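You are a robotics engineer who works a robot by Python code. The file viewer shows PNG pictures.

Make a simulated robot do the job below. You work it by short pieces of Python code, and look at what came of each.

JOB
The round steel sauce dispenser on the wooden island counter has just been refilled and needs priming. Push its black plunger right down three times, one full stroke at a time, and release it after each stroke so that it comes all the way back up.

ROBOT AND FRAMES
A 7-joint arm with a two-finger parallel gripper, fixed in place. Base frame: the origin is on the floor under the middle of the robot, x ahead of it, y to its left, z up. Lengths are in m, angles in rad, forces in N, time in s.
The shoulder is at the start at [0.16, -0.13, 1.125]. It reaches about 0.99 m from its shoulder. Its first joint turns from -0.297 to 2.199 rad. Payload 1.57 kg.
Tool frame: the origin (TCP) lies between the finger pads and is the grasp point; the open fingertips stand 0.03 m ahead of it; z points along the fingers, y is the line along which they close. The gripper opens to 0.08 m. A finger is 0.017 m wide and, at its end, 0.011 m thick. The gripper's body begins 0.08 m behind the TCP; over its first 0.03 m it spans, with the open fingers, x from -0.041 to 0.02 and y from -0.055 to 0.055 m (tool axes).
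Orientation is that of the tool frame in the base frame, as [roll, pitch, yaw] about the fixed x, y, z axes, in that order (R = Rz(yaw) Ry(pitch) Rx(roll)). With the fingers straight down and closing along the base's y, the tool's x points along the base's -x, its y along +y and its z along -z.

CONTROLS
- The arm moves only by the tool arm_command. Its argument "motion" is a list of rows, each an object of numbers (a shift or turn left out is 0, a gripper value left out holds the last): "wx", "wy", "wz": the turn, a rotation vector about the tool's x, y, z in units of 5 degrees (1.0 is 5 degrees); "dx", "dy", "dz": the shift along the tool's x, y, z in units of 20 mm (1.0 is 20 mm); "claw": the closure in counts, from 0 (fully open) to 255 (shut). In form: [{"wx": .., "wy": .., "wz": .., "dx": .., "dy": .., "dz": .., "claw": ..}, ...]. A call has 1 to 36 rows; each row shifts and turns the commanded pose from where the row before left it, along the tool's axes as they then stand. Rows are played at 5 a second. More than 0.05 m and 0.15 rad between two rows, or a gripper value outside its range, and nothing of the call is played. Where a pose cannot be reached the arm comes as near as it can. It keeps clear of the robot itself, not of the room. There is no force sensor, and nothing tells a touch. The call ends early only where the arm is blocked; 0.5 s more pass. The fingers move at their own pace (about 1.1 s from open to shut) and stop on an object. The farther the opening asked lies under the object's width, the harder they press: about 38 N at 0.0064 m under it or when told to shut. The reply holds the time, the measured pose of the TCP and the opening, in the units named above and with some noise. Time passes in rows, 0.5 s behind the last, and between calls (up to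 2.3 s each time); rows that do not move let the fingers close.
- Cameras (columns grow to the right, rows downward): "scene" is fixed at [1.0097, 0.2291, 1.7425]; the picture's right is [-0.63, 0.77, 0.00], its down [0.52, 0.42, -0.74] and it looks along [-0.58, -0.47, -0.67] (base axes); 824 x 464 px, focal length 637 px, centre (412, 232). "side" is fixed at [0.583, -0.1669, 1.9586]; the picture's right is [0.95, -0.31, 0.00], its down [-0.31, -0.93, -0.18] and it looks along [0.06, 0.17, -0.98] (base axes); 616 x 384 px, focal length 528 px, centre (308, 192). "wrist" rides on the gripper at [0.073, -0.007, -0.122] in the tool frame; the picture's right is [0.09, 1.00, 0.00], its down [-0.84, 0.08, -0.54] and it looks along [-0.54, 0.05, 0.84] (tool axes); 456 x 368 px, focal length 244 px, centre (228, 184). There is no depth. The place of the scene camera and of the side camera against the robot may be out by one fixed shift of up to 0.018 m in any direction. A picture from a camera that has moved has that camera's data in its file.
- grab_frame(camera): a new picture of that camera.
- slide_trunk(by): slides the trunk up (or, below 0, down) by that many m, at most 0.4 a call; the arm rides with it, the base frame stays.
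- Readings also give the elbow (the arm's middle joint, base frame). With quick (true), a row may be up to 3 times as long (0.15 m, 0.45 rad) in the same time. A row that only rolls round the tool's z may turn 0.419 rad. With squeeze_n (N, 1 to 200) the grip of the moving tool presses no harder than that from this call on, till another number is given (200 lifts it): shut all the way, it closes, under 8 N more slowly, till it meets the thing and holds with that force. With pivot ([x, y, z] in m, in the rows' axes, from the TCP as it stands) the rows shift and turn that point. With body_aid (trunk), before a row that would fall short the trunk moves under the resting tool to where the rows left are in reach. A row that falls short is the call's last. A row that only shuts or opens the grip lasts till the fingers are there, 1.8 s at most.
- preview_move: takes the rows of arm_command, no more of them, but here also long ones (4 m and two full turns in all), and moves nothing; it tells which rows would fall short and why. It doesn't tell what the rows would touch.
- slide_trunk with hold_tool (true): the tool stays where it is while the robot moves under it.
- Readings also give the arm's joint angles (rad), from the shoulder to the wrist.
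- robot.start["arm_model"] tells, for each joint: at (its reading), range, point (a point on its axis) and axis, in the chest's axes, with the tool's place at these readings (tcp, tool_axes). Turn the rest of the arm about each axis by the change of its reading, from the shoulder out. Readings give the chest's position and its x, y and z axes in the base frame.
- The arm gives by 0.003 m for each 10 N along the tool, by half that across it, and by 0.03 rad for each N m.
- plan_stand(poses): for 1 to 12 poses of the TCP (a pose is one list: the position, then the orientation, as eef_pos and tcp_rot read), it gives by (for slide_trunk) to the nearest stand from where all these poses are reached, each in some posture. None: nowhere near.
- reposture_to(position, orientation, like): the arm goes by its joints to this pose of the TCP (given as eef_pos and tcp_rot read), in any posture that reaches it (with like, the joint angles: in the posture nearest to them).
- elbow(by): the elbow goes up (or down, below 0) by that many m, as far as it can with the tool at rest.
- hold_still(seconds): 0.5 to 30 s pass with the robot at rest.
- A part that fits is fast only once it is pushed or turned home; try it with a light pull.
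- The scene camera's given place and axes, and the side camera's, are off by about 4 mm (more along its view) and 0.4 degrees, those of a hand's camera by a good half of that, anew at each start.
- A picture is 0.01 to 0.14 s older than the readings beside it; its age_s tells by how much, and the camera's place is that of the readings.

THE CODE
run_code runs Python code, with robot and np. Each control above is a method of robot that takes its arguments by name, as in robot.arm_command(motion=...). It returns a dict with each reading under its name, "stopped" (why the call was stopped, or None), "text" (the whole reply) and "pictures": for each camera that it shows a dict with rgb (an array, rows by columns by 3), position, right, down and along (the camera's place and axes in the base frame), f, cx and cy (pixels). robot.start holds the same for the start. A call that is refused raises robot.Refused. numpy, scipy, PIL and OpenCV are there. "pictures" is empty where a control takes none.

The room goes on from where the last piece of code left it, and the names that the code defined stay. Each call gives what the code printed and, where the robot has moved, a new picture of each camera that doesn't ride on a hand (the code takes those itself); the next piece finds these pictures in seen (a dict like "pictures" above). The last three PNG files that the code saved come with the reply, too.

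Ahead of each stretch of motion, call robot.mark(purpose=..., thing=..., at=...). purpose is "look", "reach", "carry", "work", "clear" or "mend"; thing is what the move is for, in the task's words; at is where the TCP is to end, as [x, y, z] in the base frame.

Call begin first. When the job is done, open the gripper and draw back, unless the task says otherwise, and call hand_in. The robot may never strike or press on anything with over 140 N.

Request:
begin()

```text
The code runs in /workdir/runs/start0.
time: 0.0
eef_pos: [0.4341, -0.0223, 1.4183]
tcp_rot: [-3.14, -0.001, 3.139]
width: 0.0796
joint angles: [0.161, -0.236, 0.389, 1.559, 0.091, 1.799, 0.241]
elbow: [0.1036, -0.1041, 1.5247]
trunk travel left (down, up): [-0.7, 0.09]
chest position: [0.1607, -0.0003, 1.1244]
chest axes: [[1.0, -0.0004, -0.0003], [0.0004, 1.0, -0.0003], [0.0003, 0.0003, 1.0]]
at 0 s; pictures: scene, side
```

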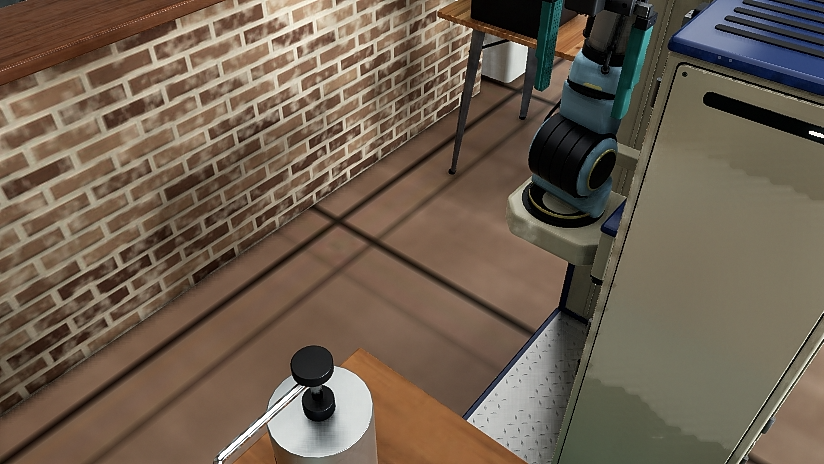

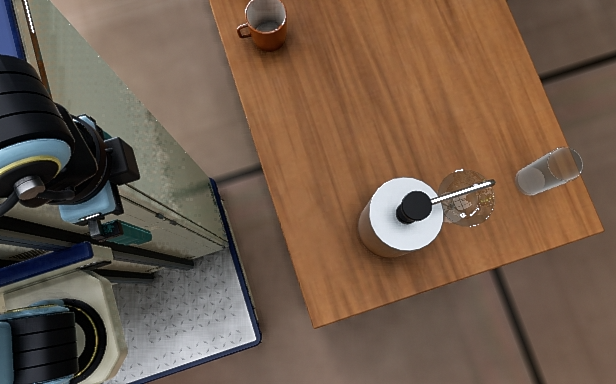

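```python
import numpy as np, cv2
from PIL import Image
print({k:(v if k!='pictures' else None) for k,v in robot.start.items()})
P={}
for c in ['scene','side','wrist']:
    r=robot.grab_frame(camera=c)
    p=r['pictures'][c]; P[c]=p
    print(c,{k:v for k,v in p.items() if k!='rgb'},p['rgb'].shape)
Image.fromarray(P['wrist']['rgb']).resize((912,736),Image.LANCZOS).save('w0.png')
Image.fromarray(P['scene']['rgb'][320:464,190:410]).resize((1320,864),Image.LANCZOS).save('sc0.png')
Image.fromarray(P['side']['rgb'][140:280,340:540]).resize((1200,840),Image.LANCZOS).save('si0.png')
```

```text
{'stopped': None, 'text': 'time: 0.0\neef_pos: [0.4341, -0.0223, 1.4183]\ntcp_rot: [-3.14, -0.001, 3.139]\nwidth: 0.0796\njoint angles: [0.161, -0.236, 0.389, 1.559, 0.091, 1.799, 0.241]\nelbow: [0.1036, -0.1041, 1.5247]\ntrunk travel left (down, up): [-0.7, 0.09]\nchest position: [0.1607, -0.0003, 1.1244]\nchest axes: [[1.0, -0.0004, -0.0003], [0.0004, 1.0, -0.0003], [0.0003, 0.0003, 1.0]]', 'time': 0.0, 'eef_pos': [0.4341, -0.0223, 1.4183], 'tcp_rot': [-3.14, -0.001, 3.139], 'width': 0.0796, 'joint angles': [0.161, -0.236, 0.389, 1.559, 0.091, 1.799, 0.241], 'elbow': [0.1036, -0.1041, 1.5247], 'trunk travel left (down, up)': [-0.7, 0.09], 'chest position': [0.1607, -0.0003, 1.1244], 'chest axes': [[1.0, -0.0004, -0.0003], [0.0004, 1.0, -0.0003], [0.0003, 0.0003, 1.0]], 'pictures': None, 'arm_model': {'at': [0.15987, -0.23492, 0.38868, 1.55893, 0.09076, 1.79978, 0.24016], 'range': [[-0.2618, 2.16421], [-0.31416, 2.70526], [-2.56563, 2.56563], [0.03491, 2.56563], [-2.86234, 2.86234], [-2.00713, 2.00713], [-3.00197, 3.00197]], 'point': [[-0.0003, -0.1303, -0.0996], [-0.0003, -0.1303, 0.0004], [-0.0281, -0.1259, 0.1179], [-0.0559, -0.1065, 0.4005], [0.0428, -0.0787, 0.4644], [0.2726, -0.0226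, 0.5196], [0.2726, -0.0226, 0.4496]], 'axis': [[0.0003, 0.0003, -1.0], [0.1593, 0.9872, 0.0003], [-0.2301, 0.0368, 0.9725], [-0.2164, 0.9723, -0.088], [0.946, 0.2311, 0.2272], [-0.2374, 0.9714, 0.0003], [0.0002, 0.0004, -1.0]], 'slides': [False, False, False, False, False, False, False], 'tcp': [0.2726, -0.0225, 0.2946], 'tool_axes': [[-1.0, 0.0005, -0.0002], [0.0005, 1.0, 0.0004], [0.0002, 0.0004, -1.0]]}}
scene {'position': array([1.0097, 0.2291, 1.7425]), 'right': array([-0.6338,  0.7735,  0.    ]), 'down': array([ 0.5159,  0.4227, -0.745 ]), 'along': array([-0.5763, -0.4722, -0.667 ]), 'f': 637.4, 'cx': 412.0, 'cy': 232.0, 'age_s': 0.105} (464, 824, 3)
side {'position': array([ 0.583 , -0.1669,  1.9586]), 'right': array([ 0.9495, -0.3137,  0.    ]), 'down': array([-0.3088, -0.9345, -0.1774]), 'along': array([ 0.0556,  0.1684, -0.9841]), 'f': 527.5, 'cx': 308.0, 'cy': 192.0, 'age_s': 0.101} (384, 616, 3)
wrist {'position': array([ 0.3601, -0.0284,  1.5395]), 'right': array([-9.160e-02,  9.958e-01,  2.000e-04]), 'down': array([0.8376, 0.0769, 0.5408]), 'along': array([ 0.5385,  0.0497, -0.8411]), 'f': 244.2, 'cx': 228.0, 'cy': 184.0, 'age_s': 0.095} (368, 456, 3)
at 0 s; pictures: w0.png, sc0.png, si0.png
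```

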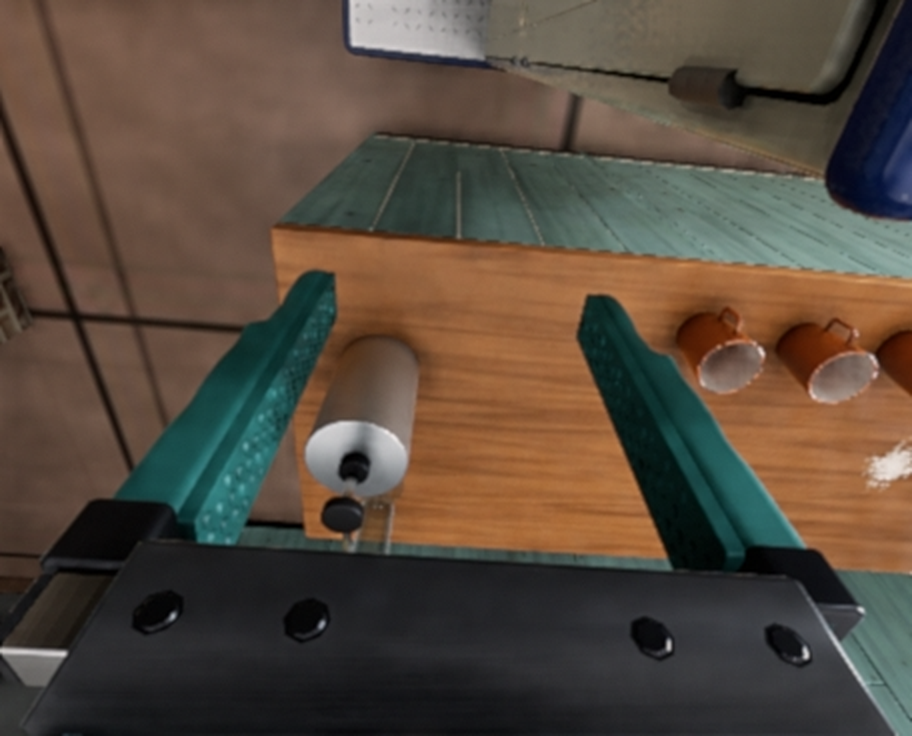

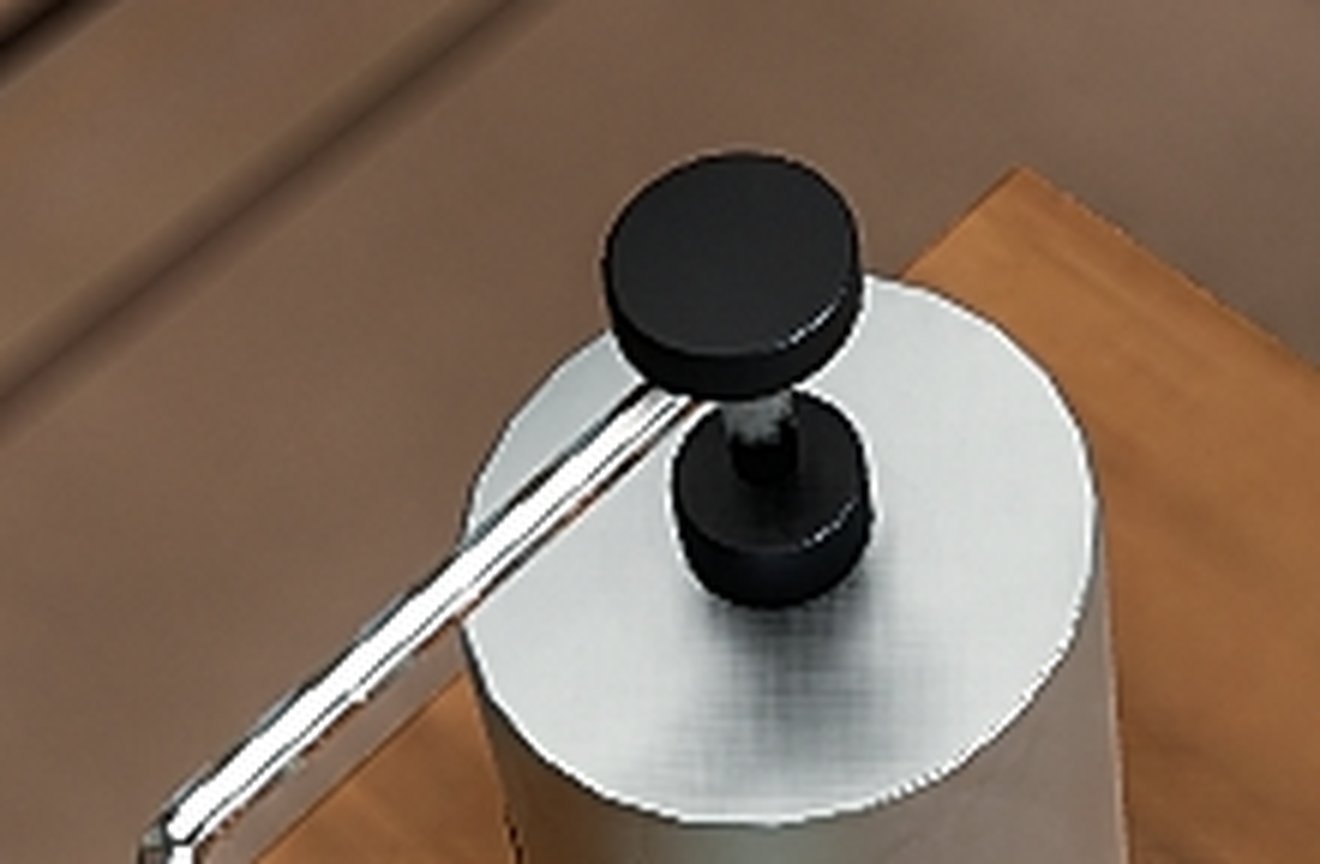

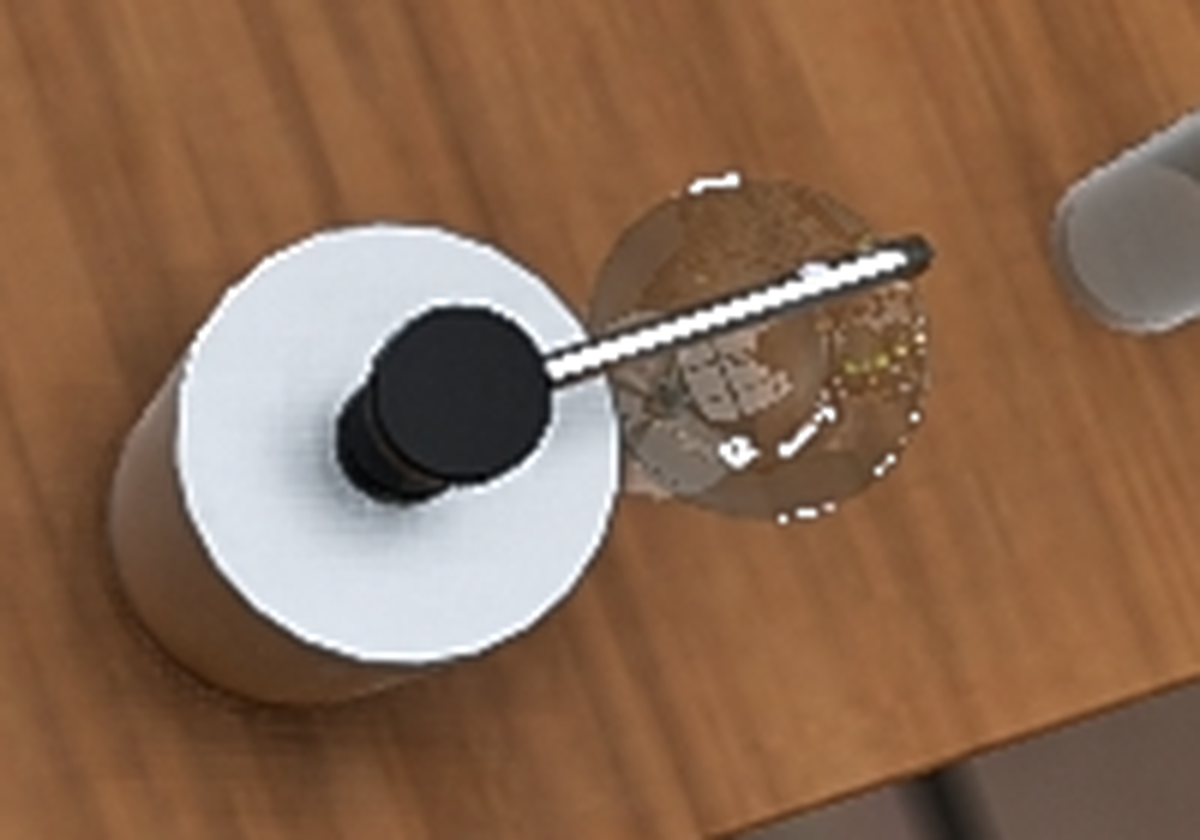

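```python
def ray(p,u,v):
    d=p['along']+p['right']*(u-p['cx'])/p['f']+p['down']*(v-p['cy'])/p['f']
    return np.array(p['position']),d/np.linalg.norm(d)
def tri(rs):
    A=np.zeros((3,3));b=np.zeros(3)
    for o,d in rs:
        M=np.eye(3)-np.outer(d,d);A+=M;b+=M@o
    x=np.linalg.solve(A,b)
    return x,[float(np.linalg.norm((np.eye(3)-np.outer(d,d))@(x-o))) for o,d in rs]
def proj(p,X):
    d=np.array(X)-p['position'];z=d@p['along']
    return np.array([p['cx']+p['f']*(d@p['right'])/z,p['cy']+p['f']*(d@p['down'])/z])
def onz(p,u,v,z):
    o,d=ray(p,u,v);return o+d*(z-o[2])/d[2]
np.set_printoptions(precision=4,suppress=True)
S,D,W=P['scene'],P['side'],P['wrist']
top=[ray(S,312,362.2),ray(D,417.5,205.3),ray(W,171.3,258.5)]
print('top',tri(top),tri(top[:2]),tri(top[1:]),tri(top[::2]))
lid=[ray(S,190+781/6,320+548/6),ray(D,340+399/6,140+442/6),ray(W,178.5,229)]
print('lid',tri(lid),tri(lid[:2]))
cor=[ray(S,190+1022/6,320+167/6),ray(D,314,328),ray(W,136.5,113)]
print('corner',tri(cor),tri(cor[:2]))
Image.fromarray(W['rgb'][150:290,130:230]).resize((800,1120),Image.BICUBIC).save('w0.png')
```

```text
top (array([ 0.7672, -0.106 ,  1.2034]), [0.0023114247931931846, 0.002856502328872454, 0.0016472979976772924]) (array([ 0.7678, -0.1047,  1.2061]), [0.0021674643112922594, 0.002167464311292297]) (array([ 0.7707, -0.1068,  1.1995]), [0.0011814917689194288, 0.0011814917689193251]) (array([ 0.7651, -0.1061,  1.203 ]), [0.001002272799632958, 0.001002272799633019])
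lid (array([ 0.7681, -0.1058,  1.1149]), [0.0027084961007876654, 0.002325309149993913, 0.0017082741500104581]) (array([ 0.7684, -0.1046,  1.1163]), [0.002285044211235047, 0.002285044211235165])
corner (array([ 0.567 , -0.2437,  0.916 ]), [0.0017092853107414574, 0.0026130019991444527, 0.0014318010781528311]) (array([ 0.5684, -0.2424,  0.919 ]), [0.0018250839495370834, 0.0018250839495370064])
at 0 s; pictures: w0.png
```

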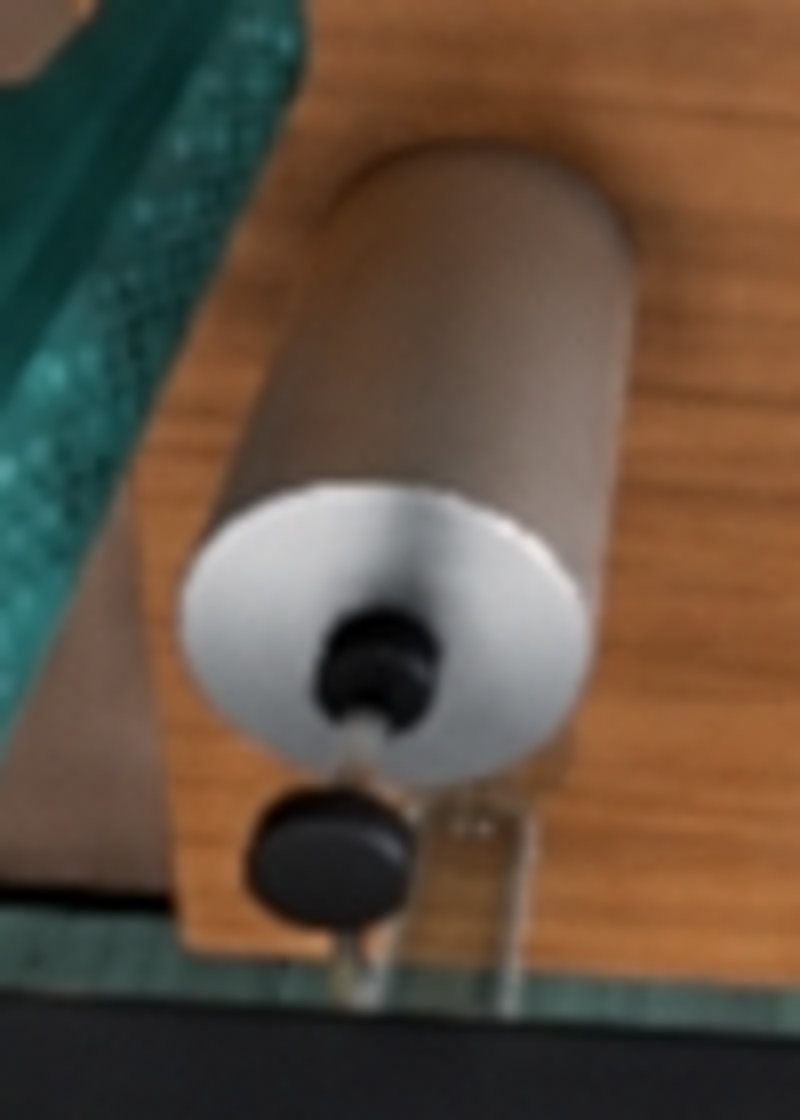

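```python
def circ(c,r,n=80):
    t=np.linspace(0,2*np.pi,n);return np.c_[c[0]+r*np.cos(t),c[1]+r*np.sin(t),np.full(n,c[2])]
def overlay(p,box,k,curves,name):
    x0,y0,x1,y1=box
    im=np.array(Image.fromarray(p['rgb'][y0:y1,x0:x1]).resize(((x1-x0)*k,(y1-y0)*k),Image.BICUBIC))
    im=(255*(im/255.)**0.6).astype(np.uint8)
    for C,col in curves:
        q=np.array([(proj(p,X)-[x0,y0])*k for X in C])
        cv2.polylines(im,[np.round(q).astype(np.int32)],False,col,1,cv2.LINE_AA)
    Image.fromarray(im).save(name)
c=onz(S,312,362.2,1.204);print(c, onz(S,190+781/6,320+548/6,1.115))
cx,cy=c[:2]
cur=[(circ([cx,cy,1.204],0.022),(255,0,0)),(circ([cx,cy,1.190],0.022),(0,255,0)),(circ([cx,cy,1.135],0.018),(255,255,0)),(circ([cx,cy,1.115],0.018),(0,255,255)),(circ([cx,cy,1.115],0.058),(255,0,255))]
overlay(S,(250,335,390,464),8,cur,'sc0.png')
print('spout end',tri([ray(S,190+165/6,320+835/6),ray(D,340+915/6,140+255/6)]))
for z in (0.916,0.96,1.0): print(z,onz(D,340+760/6,140+350/6,z))
from scipy.spatial.transform import Rotation as Rot
print(robot.plan_stand(poses=[[0.767,-0.106,1.26,np.pi,0,np.pi],[0.767,-0.106,1.17,np.pi,0,np.pi]]))
print(robot.preview_move(motion=[dict(dx=-0.333/0.02,dy=-0.084/0.02,dz=0.15/0.02),dict(dz=0.1/0.02)]))
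```

```text
[ 0.7655 -0.1043  1.204 ] [ 0.7664 -0.1036  1.115 ]
spout end (array([ 0.8918, -0.1061,  1.1844]), [0.001890474261669698, 0.001890474261669443])
0.916 [ 0.9398 -0.1005  0.916 ]
0.96 [ 0.9247 -0.1033  0.96  ]
1.0 [ 0.911  -0.1058  1.    ]
{'stopped': None, 'text': 'by: 0.0', 'by': 0.0, 'pictures': {}}
{'stopped': None, 'text': 'every row is in reach', 'every row is in reach': '', 'pictures': {}}
at 0 s; pictures: scene, side, sc0.png
```

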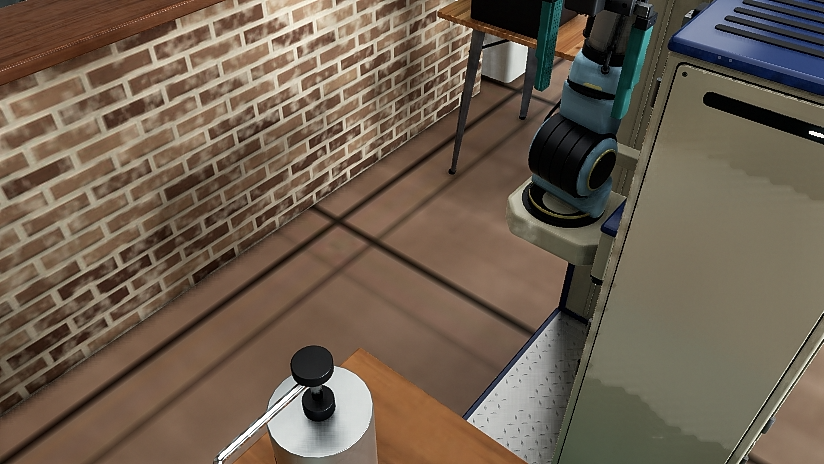

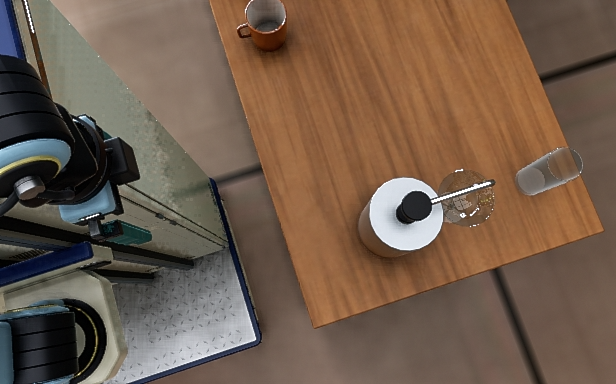

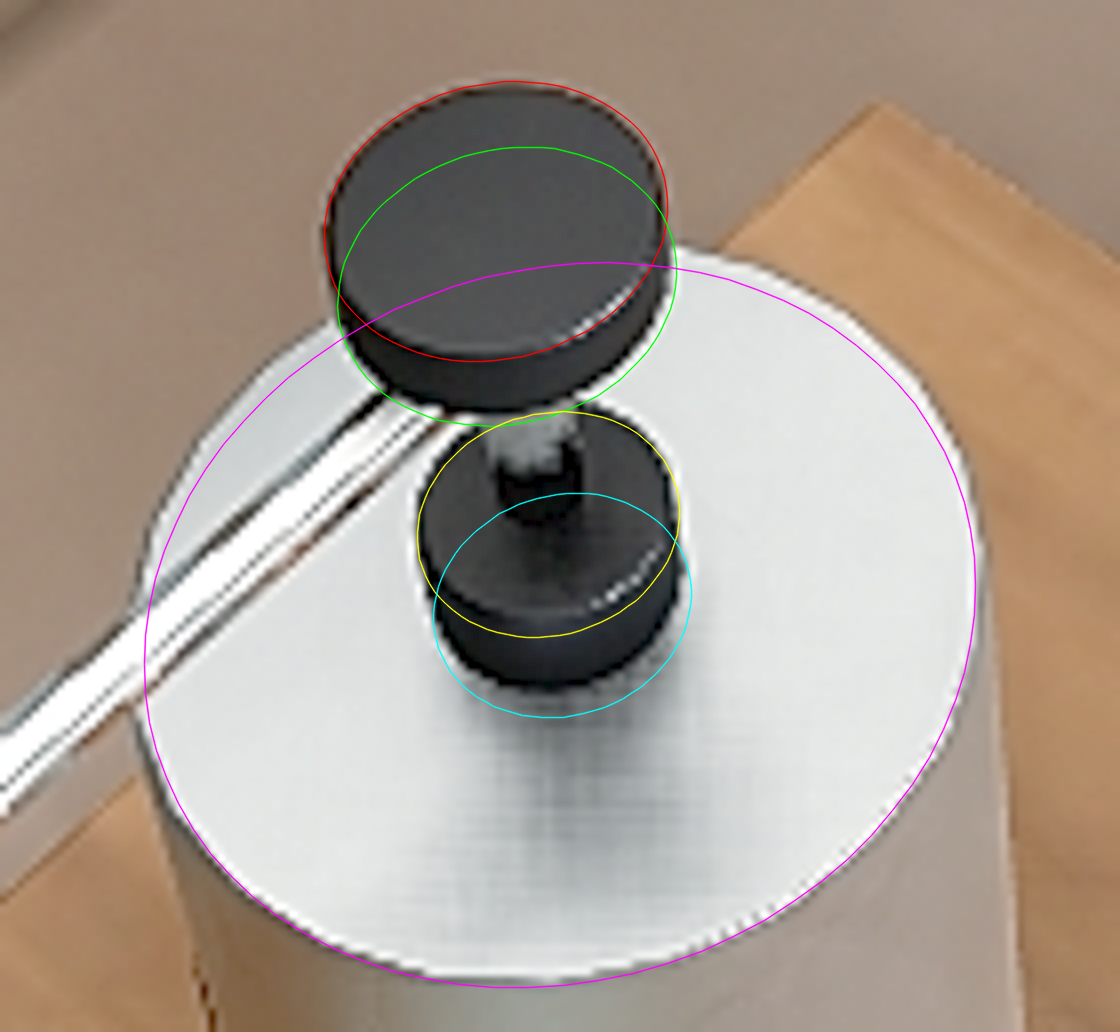

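```python
Rd=np.diag([-1.,1,-1])
cmd_p=np.array(robot.start['eef_pos']); cmd_R=Rot.from_euler('xyz',robot.start['tcp_rot']).as_matrix()
def rows_for(pts,claw=None,Rs=None):
    p=cmd_p.copy();R=cmd_R.copy();rows=[]
    for i,q in enumerate(pts):
        d=R.T@(np.array(q)-p)/0.02
        row=dict(dx=float(d[0]),dy=float(d[1]),dz=float(d[2]))
        if Rs is not None:
            w=Rot.from_matrix(R.T@Rs[i]).as_rotvec()/np.radians(5)
            row.update(wx=float(w[0]),wy=float(w[1]),wz=float(w[2]));R=Rs[i]
        if claw is not None: row['claw']=claw[i] if hasattr(claw,'__len__') else claw
        rows.append(row);p=np.array(q)
    return rows,p,R
def go(pts,claw=None,Rs=None,**kw):
    global cmd_p,cmd_R
    rows,p,R=rows_for(pts,claw,Rs)
    r=robot.arm_command(motion=rows,**kw)
    cmd_p,cmd_R=p,R
    print('t',r['time'],'cmd',cmd_p,'meas',r['eef_pos'],'diff',np.array(r['eef_pos'])-cmd_p,'rot',r['tcp_rot'],'w',r['width'],'stopped',r['stopped'])
    return r
goal=np.array([0.766,-0.106,1.262])
p0=cmd_p.copy();p1=np.array([0.70,-0.090,1.385]);p2=np.array([0.766,-0.106,1.33])
t=np.linspace(0,1,400)[:,None]
B=(1-t)**3*p0+3*(1-t)**2*t*p1+3*(1-t)*t**2*p2+t**3*goal
L=np.r_[0,np.cumsum(np.linalg.norm(np.diff(B,axis=0),axis=1))]
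n=15;s=np.arange(1,n+1)/n;s=(3*s**2-2*s**3)*L[-1]
pts=np.array([np.interp(s,L,B[:,i]) for i in range(3)]).T
print(np.linalg.norm(np.diff(np.r_[[p0],pts],axis=0),axis=1).max())
print(robot.preview_move(motion=rows_for(pts,255)[0])['text'])
robot.mark(purpose='reach',thing='black plunger of the sauce dispenser',at=goal.tolist())
r=go(pts,claw=255)
print(r['text'])
W1=robot.grab_frame(camera='wrist')['pictures']['wrist']
Image.fromarray(W1['rgb']).resize((1368,1104),Image.BICUBIC).save('w1.png')
```

```text
0.04027851724529346
every row is in reach
t 4.0 cmd [ 0.766 -0.106  1.262] meas [0.7651, -0.1031, 1.2638] diff [-0.0009  0.0029  0.0018] rot [-3.14, -0.003, 3.139] w 0.0 stopped None
time: 4.0
eef_pos: [0.7651, -0.1031, 1.2638]
tcp_rot: [-3.14, -0.003, 3.139]
width: 0.0
joint angles: [0.134, 0.581, 0.347, 0.986, -0.188, 1.602, 0.154]
elbow: [0.4118, -0.1516, 1.4388]
joints allow a turn about the tool's z of: [2.967, -3.491]
trunk travel left (down, up): [-0.7, 0.09]
chest position: [0.1611, -0.0004, 1.1243]
chest axes: [[1.0, 0.0, -0.0006], [0.0, 1.0, -0.0002], [0.0006, 0.0002, 1.0]]
at 4 s; pictures: scene, side, w1.png
```

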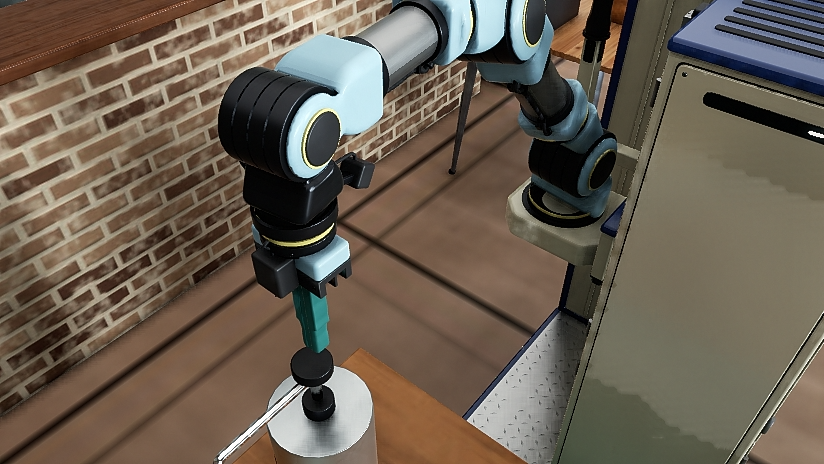

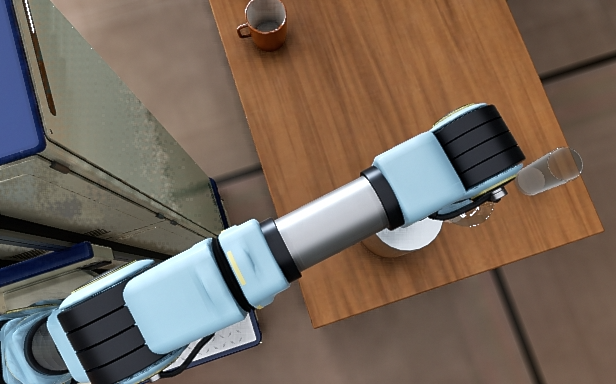

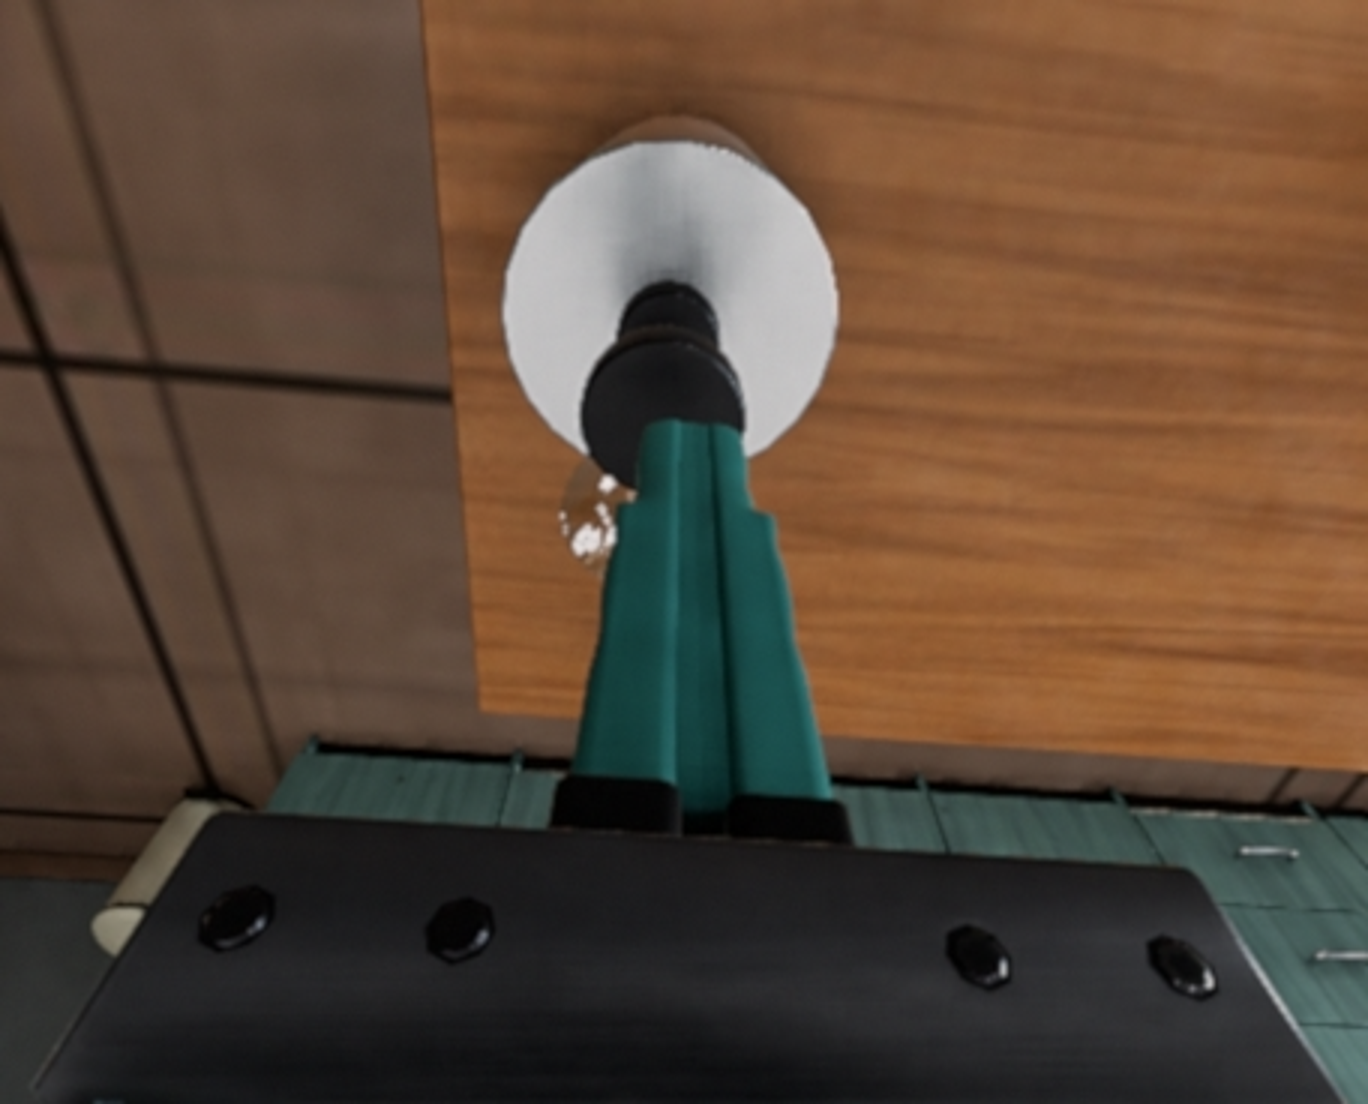

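```python
rs=[robot.grab_frame(camera='wrist') for _ in range(5)]
for q in rs: print({k:q.get(k) for k in ('time','eef_pos','tcp_rot')}, q['pictures']['wrist']['position'])
W1=rs[-1]['pictures']['wrist']
S1=robot.grab_frame(camera='scene')['pictures']['scene']
cw=onz(W1,663/3,417/3,1.204);print('cap by wrist',cw,'lid',onz(W1,670/3,308/3,1.12))
print('tri wrist-wrist',tri([ray(W1,663/3,417/3),ray(W,171.3,258.0)]))
print('tri wrist-scene',tri([ray(W1,663/3,417/3),ray(S,312,362.2)]))
tcp=np.array(r['eef_pos'])
def tipbox(tcp,dz=0.03):
    return np.array([tcp+[a,b,-dz] for a,b in [(-.0085,-.011),(.0085,-.011),(.0085,.011),(-.0085,.011),(-.0085,-.011)]])
overlay(W1,(160,40,290,190),8,[(circ(cw,0.021),(255,0,0)),(circ([cw[0],cw[1],1.192],0.021),(0,255,0)),(circ([cw[0],cw[1],1.12],0.018),(255,255,0)),(circ([cw[0],cw[1],1.12],0.059),(255,0,255)),(tipbox(tcp),(0,255,255))],'w1.png')
overlay(S1,(250,290,390,440),8,[(circ(c,0.021),(255,0,0)),(tipbox(tcp),(0,255,255))],'sc1.png')
```

```text
{'time': None, 'eef_pos': None, 'tcp_rot': None} [ 0.6914 -0.1105  1.3845]
{'time': None, 'eef_pos': None, 'tcp_rot': None} [ 0.6914 -0.1105  1.3845]
{'time': None, 'eef_pos': None, 'tcp_rot': None} [ 0.6914 -0.1105  1.3845]
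{'time': None, 'eef_pos': None, 'tcp_rot': None} [ 0.6914 -0.1105  1.3845]
{'time': None, 'eef_pos': None, 'tcp_rot': None} [ 0.6914 -0.1105  1.3845]
cap by wrist [ 0.7652 -0.1095  1.204 ] lid [ 0.7586 -0.1096  1.12  ]
tri wrist-wrist (array([ 0.7671, -0.1085,  1.2004]), [0.0009921477039363147, 0.0009921477039362499])
tri wrist-scene (array([ 0.7651, -0.1079,  1.2011]), [0.001968233045282705, 0.001968233045282849])
at 4 s; pictures: w1.png, sc1.png
```

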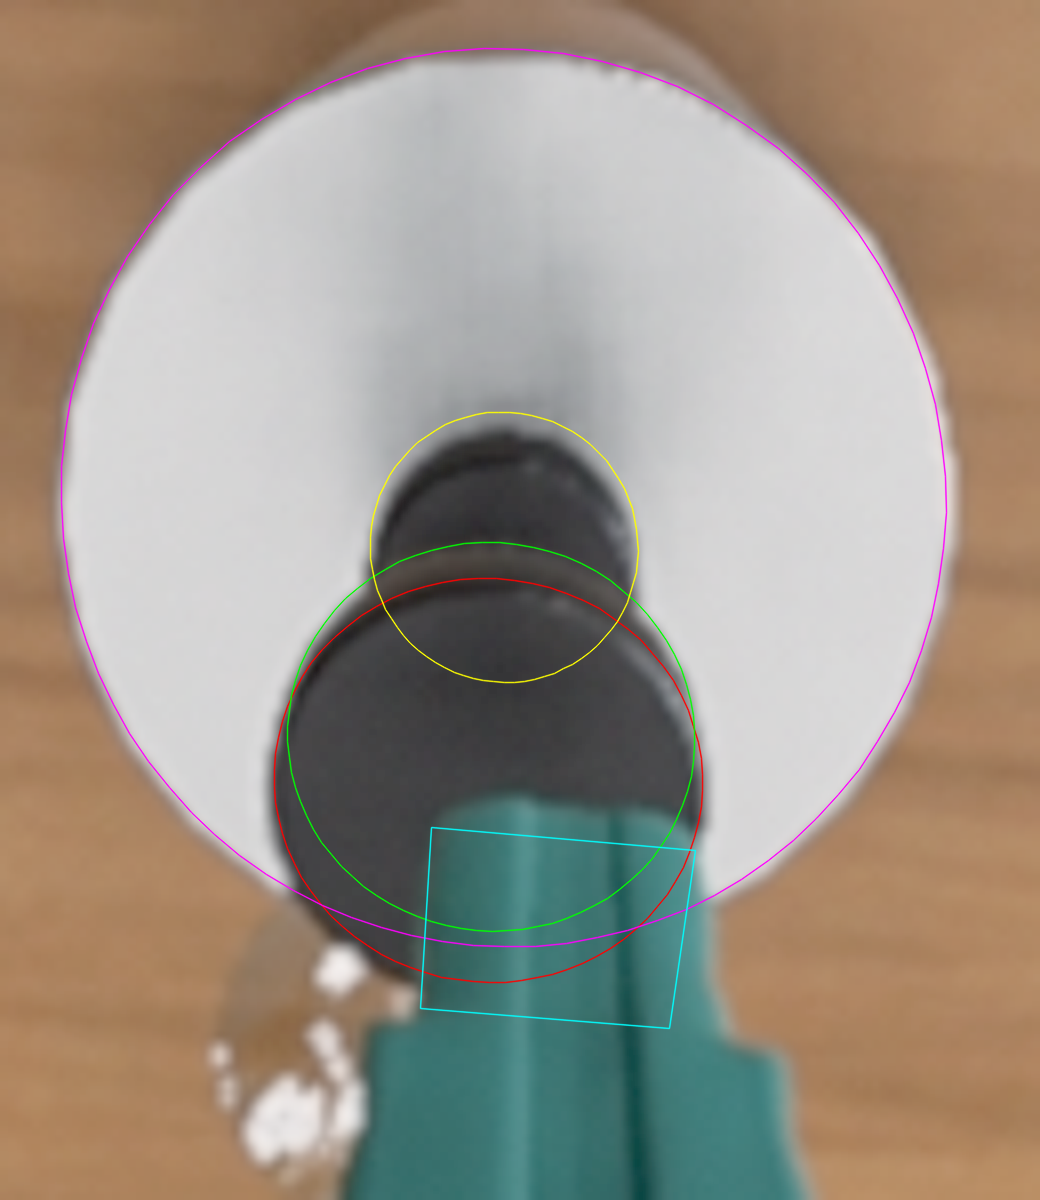

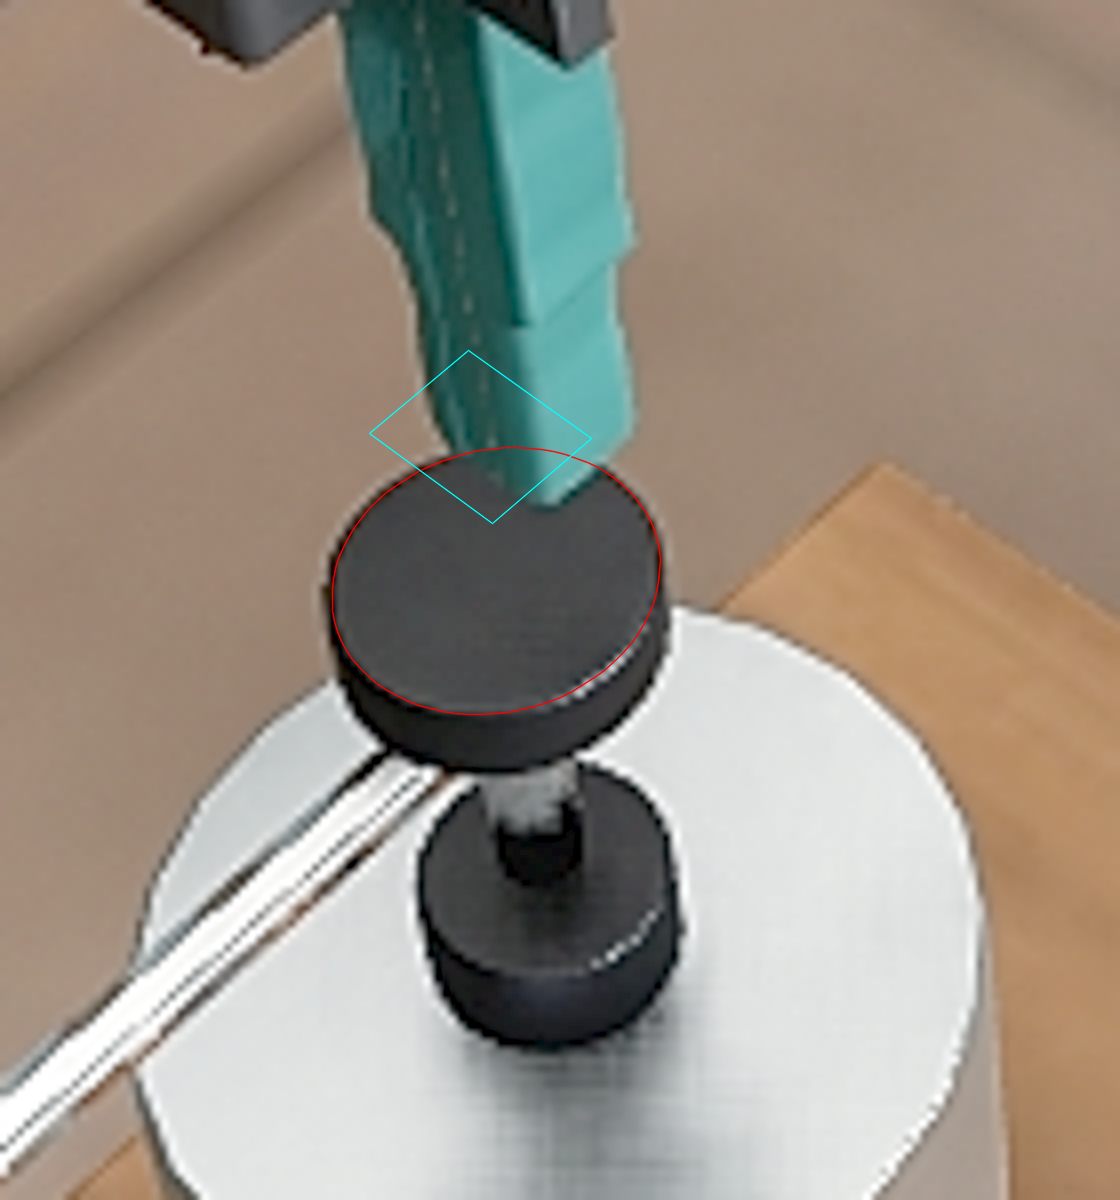

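```python
X,Y=cmd_p[0]+0.003,cmd_p[1]-0.006
def look(name):
    s=robot.grab_frame(camera='scene')['pictures']['scene'];w=robot.grab_frame(camera='wrist')['pictures']['wrist']
    a=Image.fromarray(s['rgb'][310:464,200:390]).resize((950,770),Image.BICUBIC)
    b=Image.fromarray(w['rgb'][20:212,150:310]).resize((640,770),Image.BICUBIC)
    im=np.hstack([np.array(a),np.array(b)]);im=(255*(im/255.)**0.65).astype(np.uint8)
    Image.fromarray(im).save(name);return s,w
robot.mark(purpose='work',thing='black plunger: first stroke down',at=[0.768,-0.109,1.19])
pts=[[X-0.0015,Y+0.003,1.255],[X,Y,1.245]]+[[X,Y,z] for z in (1.236,1.228,1.219,1.210,1.201,1.194,1.190)]
r=go(pts)
s1,w1=look('l.png')
```

```text
t 6.0 cmd [ 0.769 -0.112  1.19 ] meas [0.7663, -0.111, 1.2094] diff [-0.0027  0.001   0.0194] rot [-3.14, 0.011, 3.139] w 0.0 stopped None
at 6 s; pictures: scene, side, l.png
```

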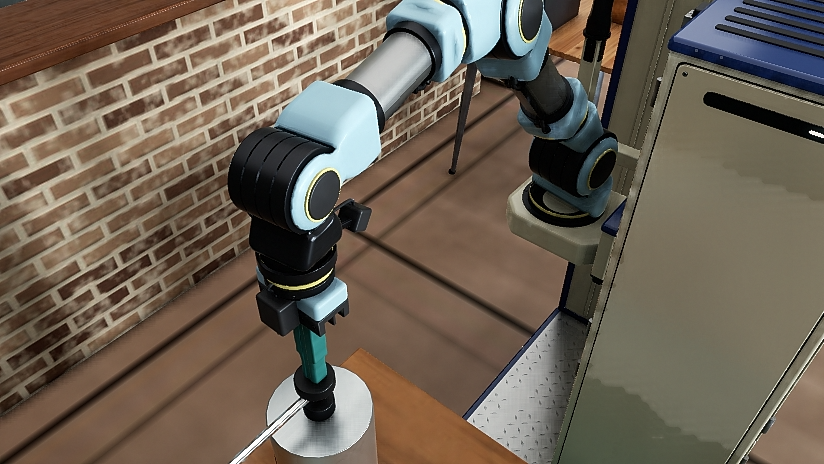

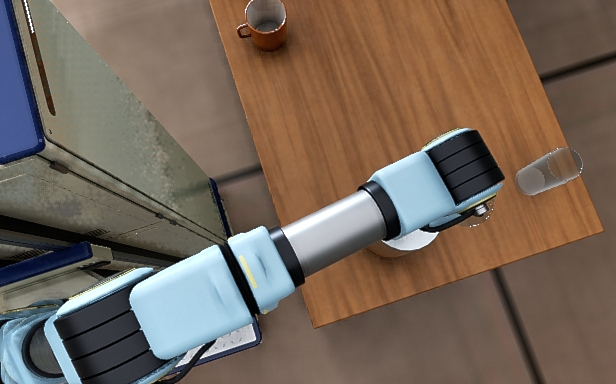

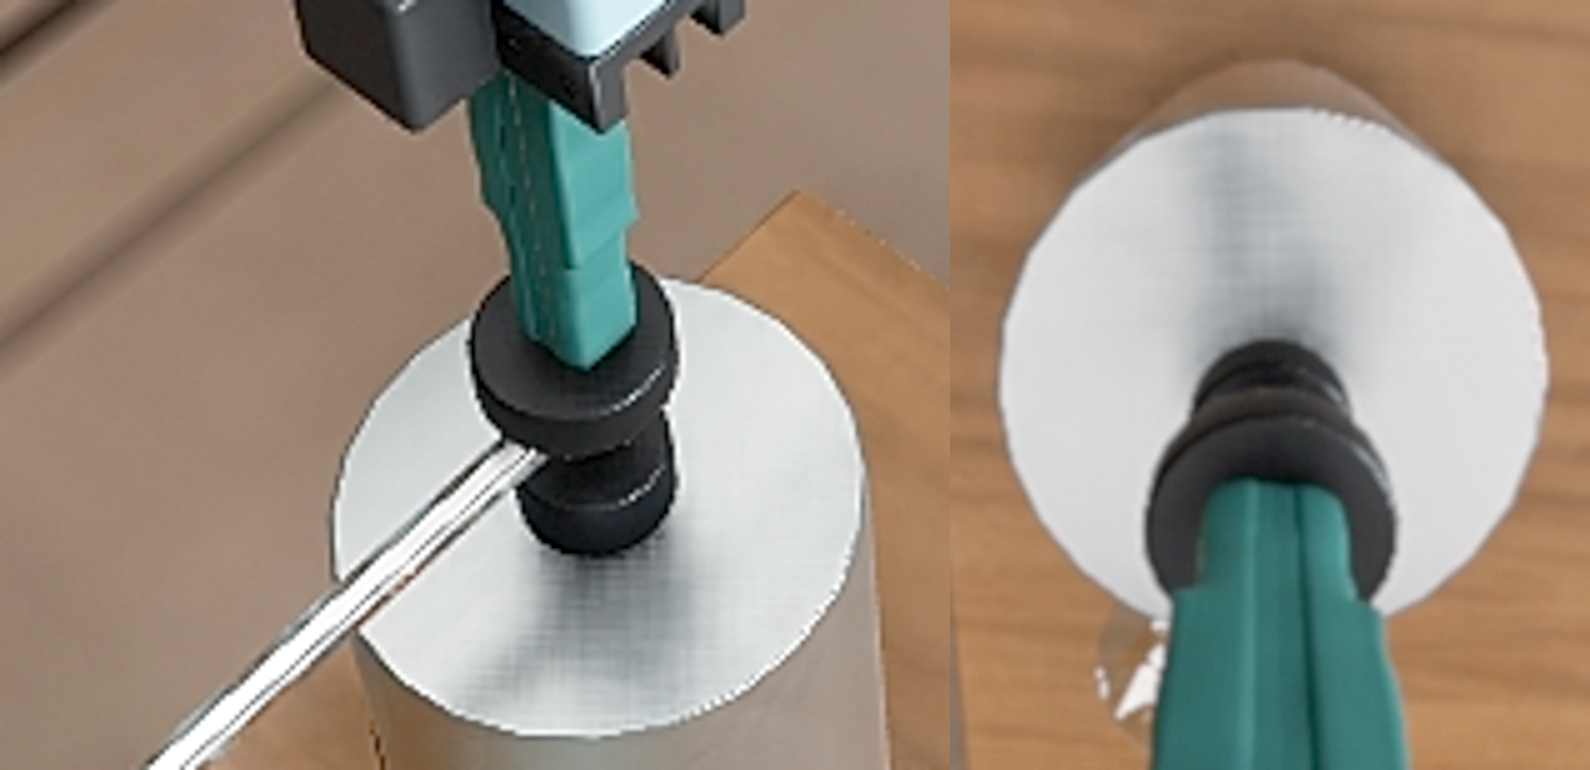

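```python
s2,w2=look('l.png')
def shift(a,b,box,m=25):
    x0,y0,x1,y1=box;k=4
    g=lambda im:cv2.resize(cv2.cvtColor(im,cv2.COLOR_RGB2GRAY).astype(np.float32),None,fx=k,fy=k,interpolation=cv2.INTER_CUBIC)
    A=g(a['rgb']);Bm=g(b['rgb'])
    T=A[y0*k:y1*k,x0*k:x1*k];ya=max(0,y0-m);xa=max(0,x0-m)
    R_=cv2.matchTemplate(Bm[ya*k:(y1+m)*k,xa*k:(x1+m)*k],T,cv2.TM_CCOEFF_NORMED)
    _,v,_,l=cv2.minMaxLoc(R_);return (l[0]/k+xa-x0,l[1]/k+ya-y0,round(v,3))
print('cap s1->s2',shift(s1,s2,(292,378,340,404),4))
print('lid rim S->s2',shift(S,s2,(340,410,380,455),4),'collar',shift(S,s2,(303,410,338,426),4),'counter corner',shift(S,s2,(345,340,385,362),4))
print('wrist',shift(w1,w2,(160,40,300,100),6))
print(r['text'])
print('px per mm',proj(S,c-[0,0,0.025])-proj(S,c))
cur=[(circ([c[0],c[1],1.204-0.026],0.021),(255,0,0)),(circ([c[0],c[1],1.192-0.026],0.021),(0,255,0)),(circ([c[0],c[1],1.139],0.018),(255,255,0))]
overlay(s2,(250,335,390,464),8,cur,'sc0.png')
```

```text
cap s1->s2 (0.0, 0.0, 1.0)
lid rim S->s2 (0.0, 0.0, 0.996) collar (0.0, 0.0, 0.991) counter corner (0.0, 0.0, 0.964)
wrist (0.0, 0.0, 0.997)
time: 6.0
eef_pos: [0.7663, -0.111, 1.2094]
tcp_rot: [-3.14, 0.011, 3.139]
width: 0.0
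joint angles: [0.161, 0.576, 0.34, 1.155, -0.188, 1.428, 0.154]
elbow: [0.4073, -0.1579, 1.4432]
joints allow a turn about the tool's z of: [2.967, -3.491]
trunk travel left (down, up): [-0.7, 0.09]
chest position: [0.159, 0.0003, 1.1252]
chest axes: [[1.0, 0.0, 0.0005], [0.0, 1.0, -0.0003], [-0.0005, 0.0003, 1.0]]
px per mm [ 2.4739 14.3921]
at 6 s; pictures: l.png, sc0.png
```

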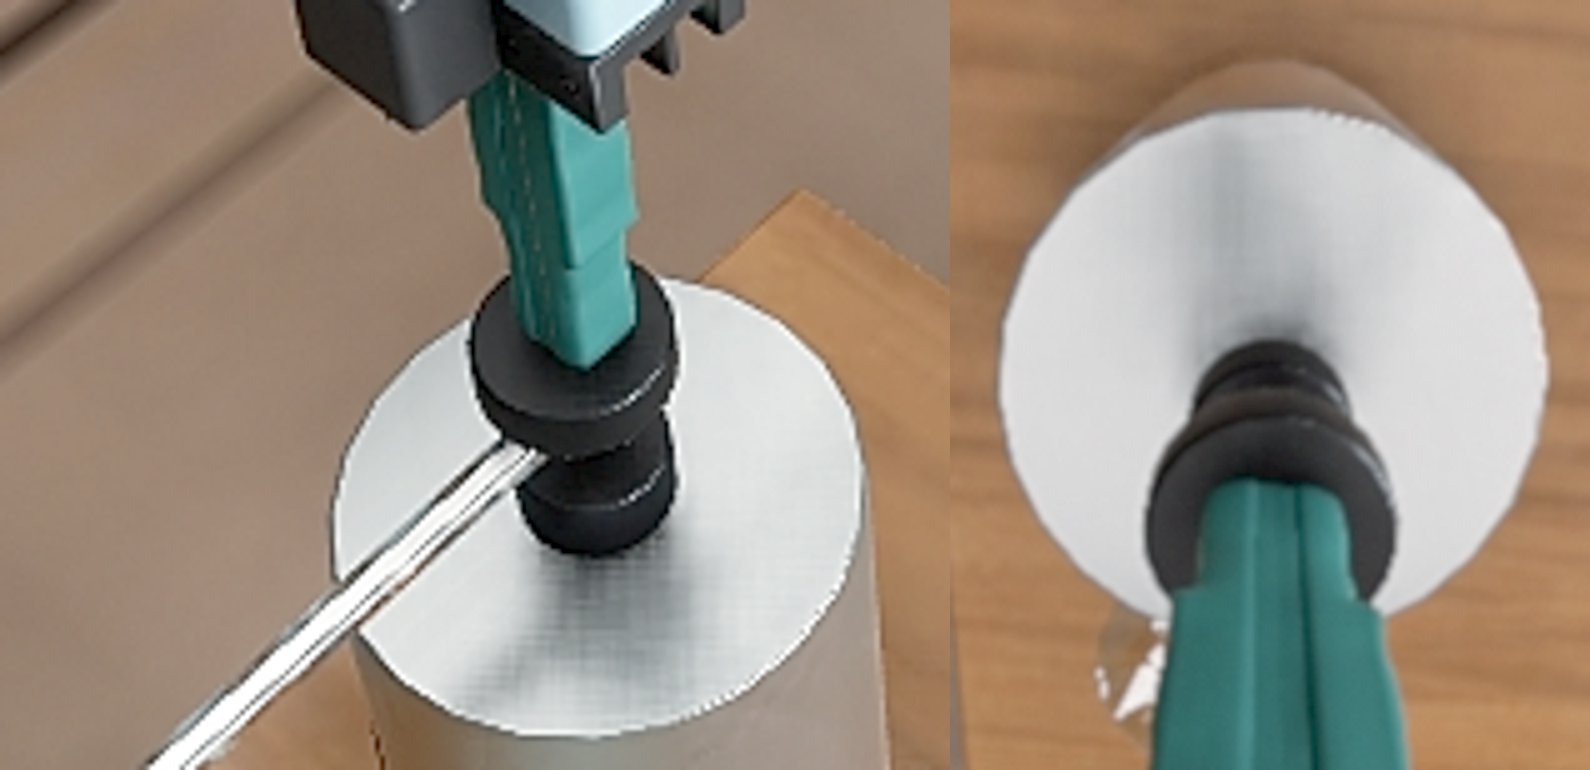

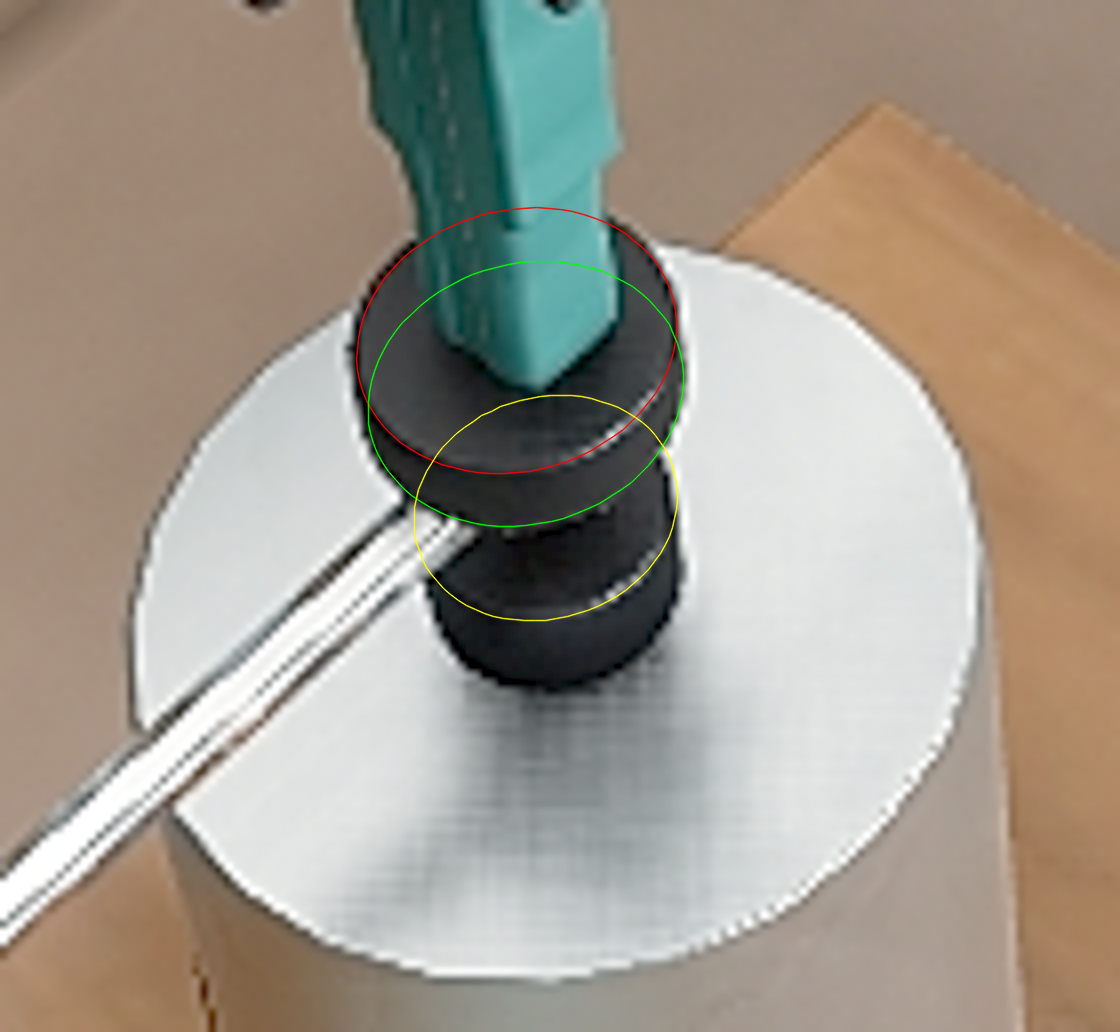

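```python
robot.mark(purpose='work',thing='black plunger: first stroke, to its end stop',at=[0.767,-0.110,1.207])
r=go([[X,Y,1.187]])
s3,w3=look('l.png')
print('cap s2->s3',shift(s2,s3,(294,380,336,401),5),'spout',shift(s2,s3,(240,420,280,455),5))
print('lid rim',shift(S,s3,(340,410,380,455),4))
```

```text
t 6.7 cmd [ 0.769 -0.112  1.187] meas [0.7663, -0.111, 1.2094] diff [-0.0027  0.001   0.0224] rot [-3.137, 0.014, -3.142] w 0.0 stopped None
cap s2->s3 (0.0, 0.0, 0.999) spout (0.0, 0.0, 0.998)
lid rim (0.0, 0.0, 0.996)
at 7 s; pictures: scene, side, l.png
```

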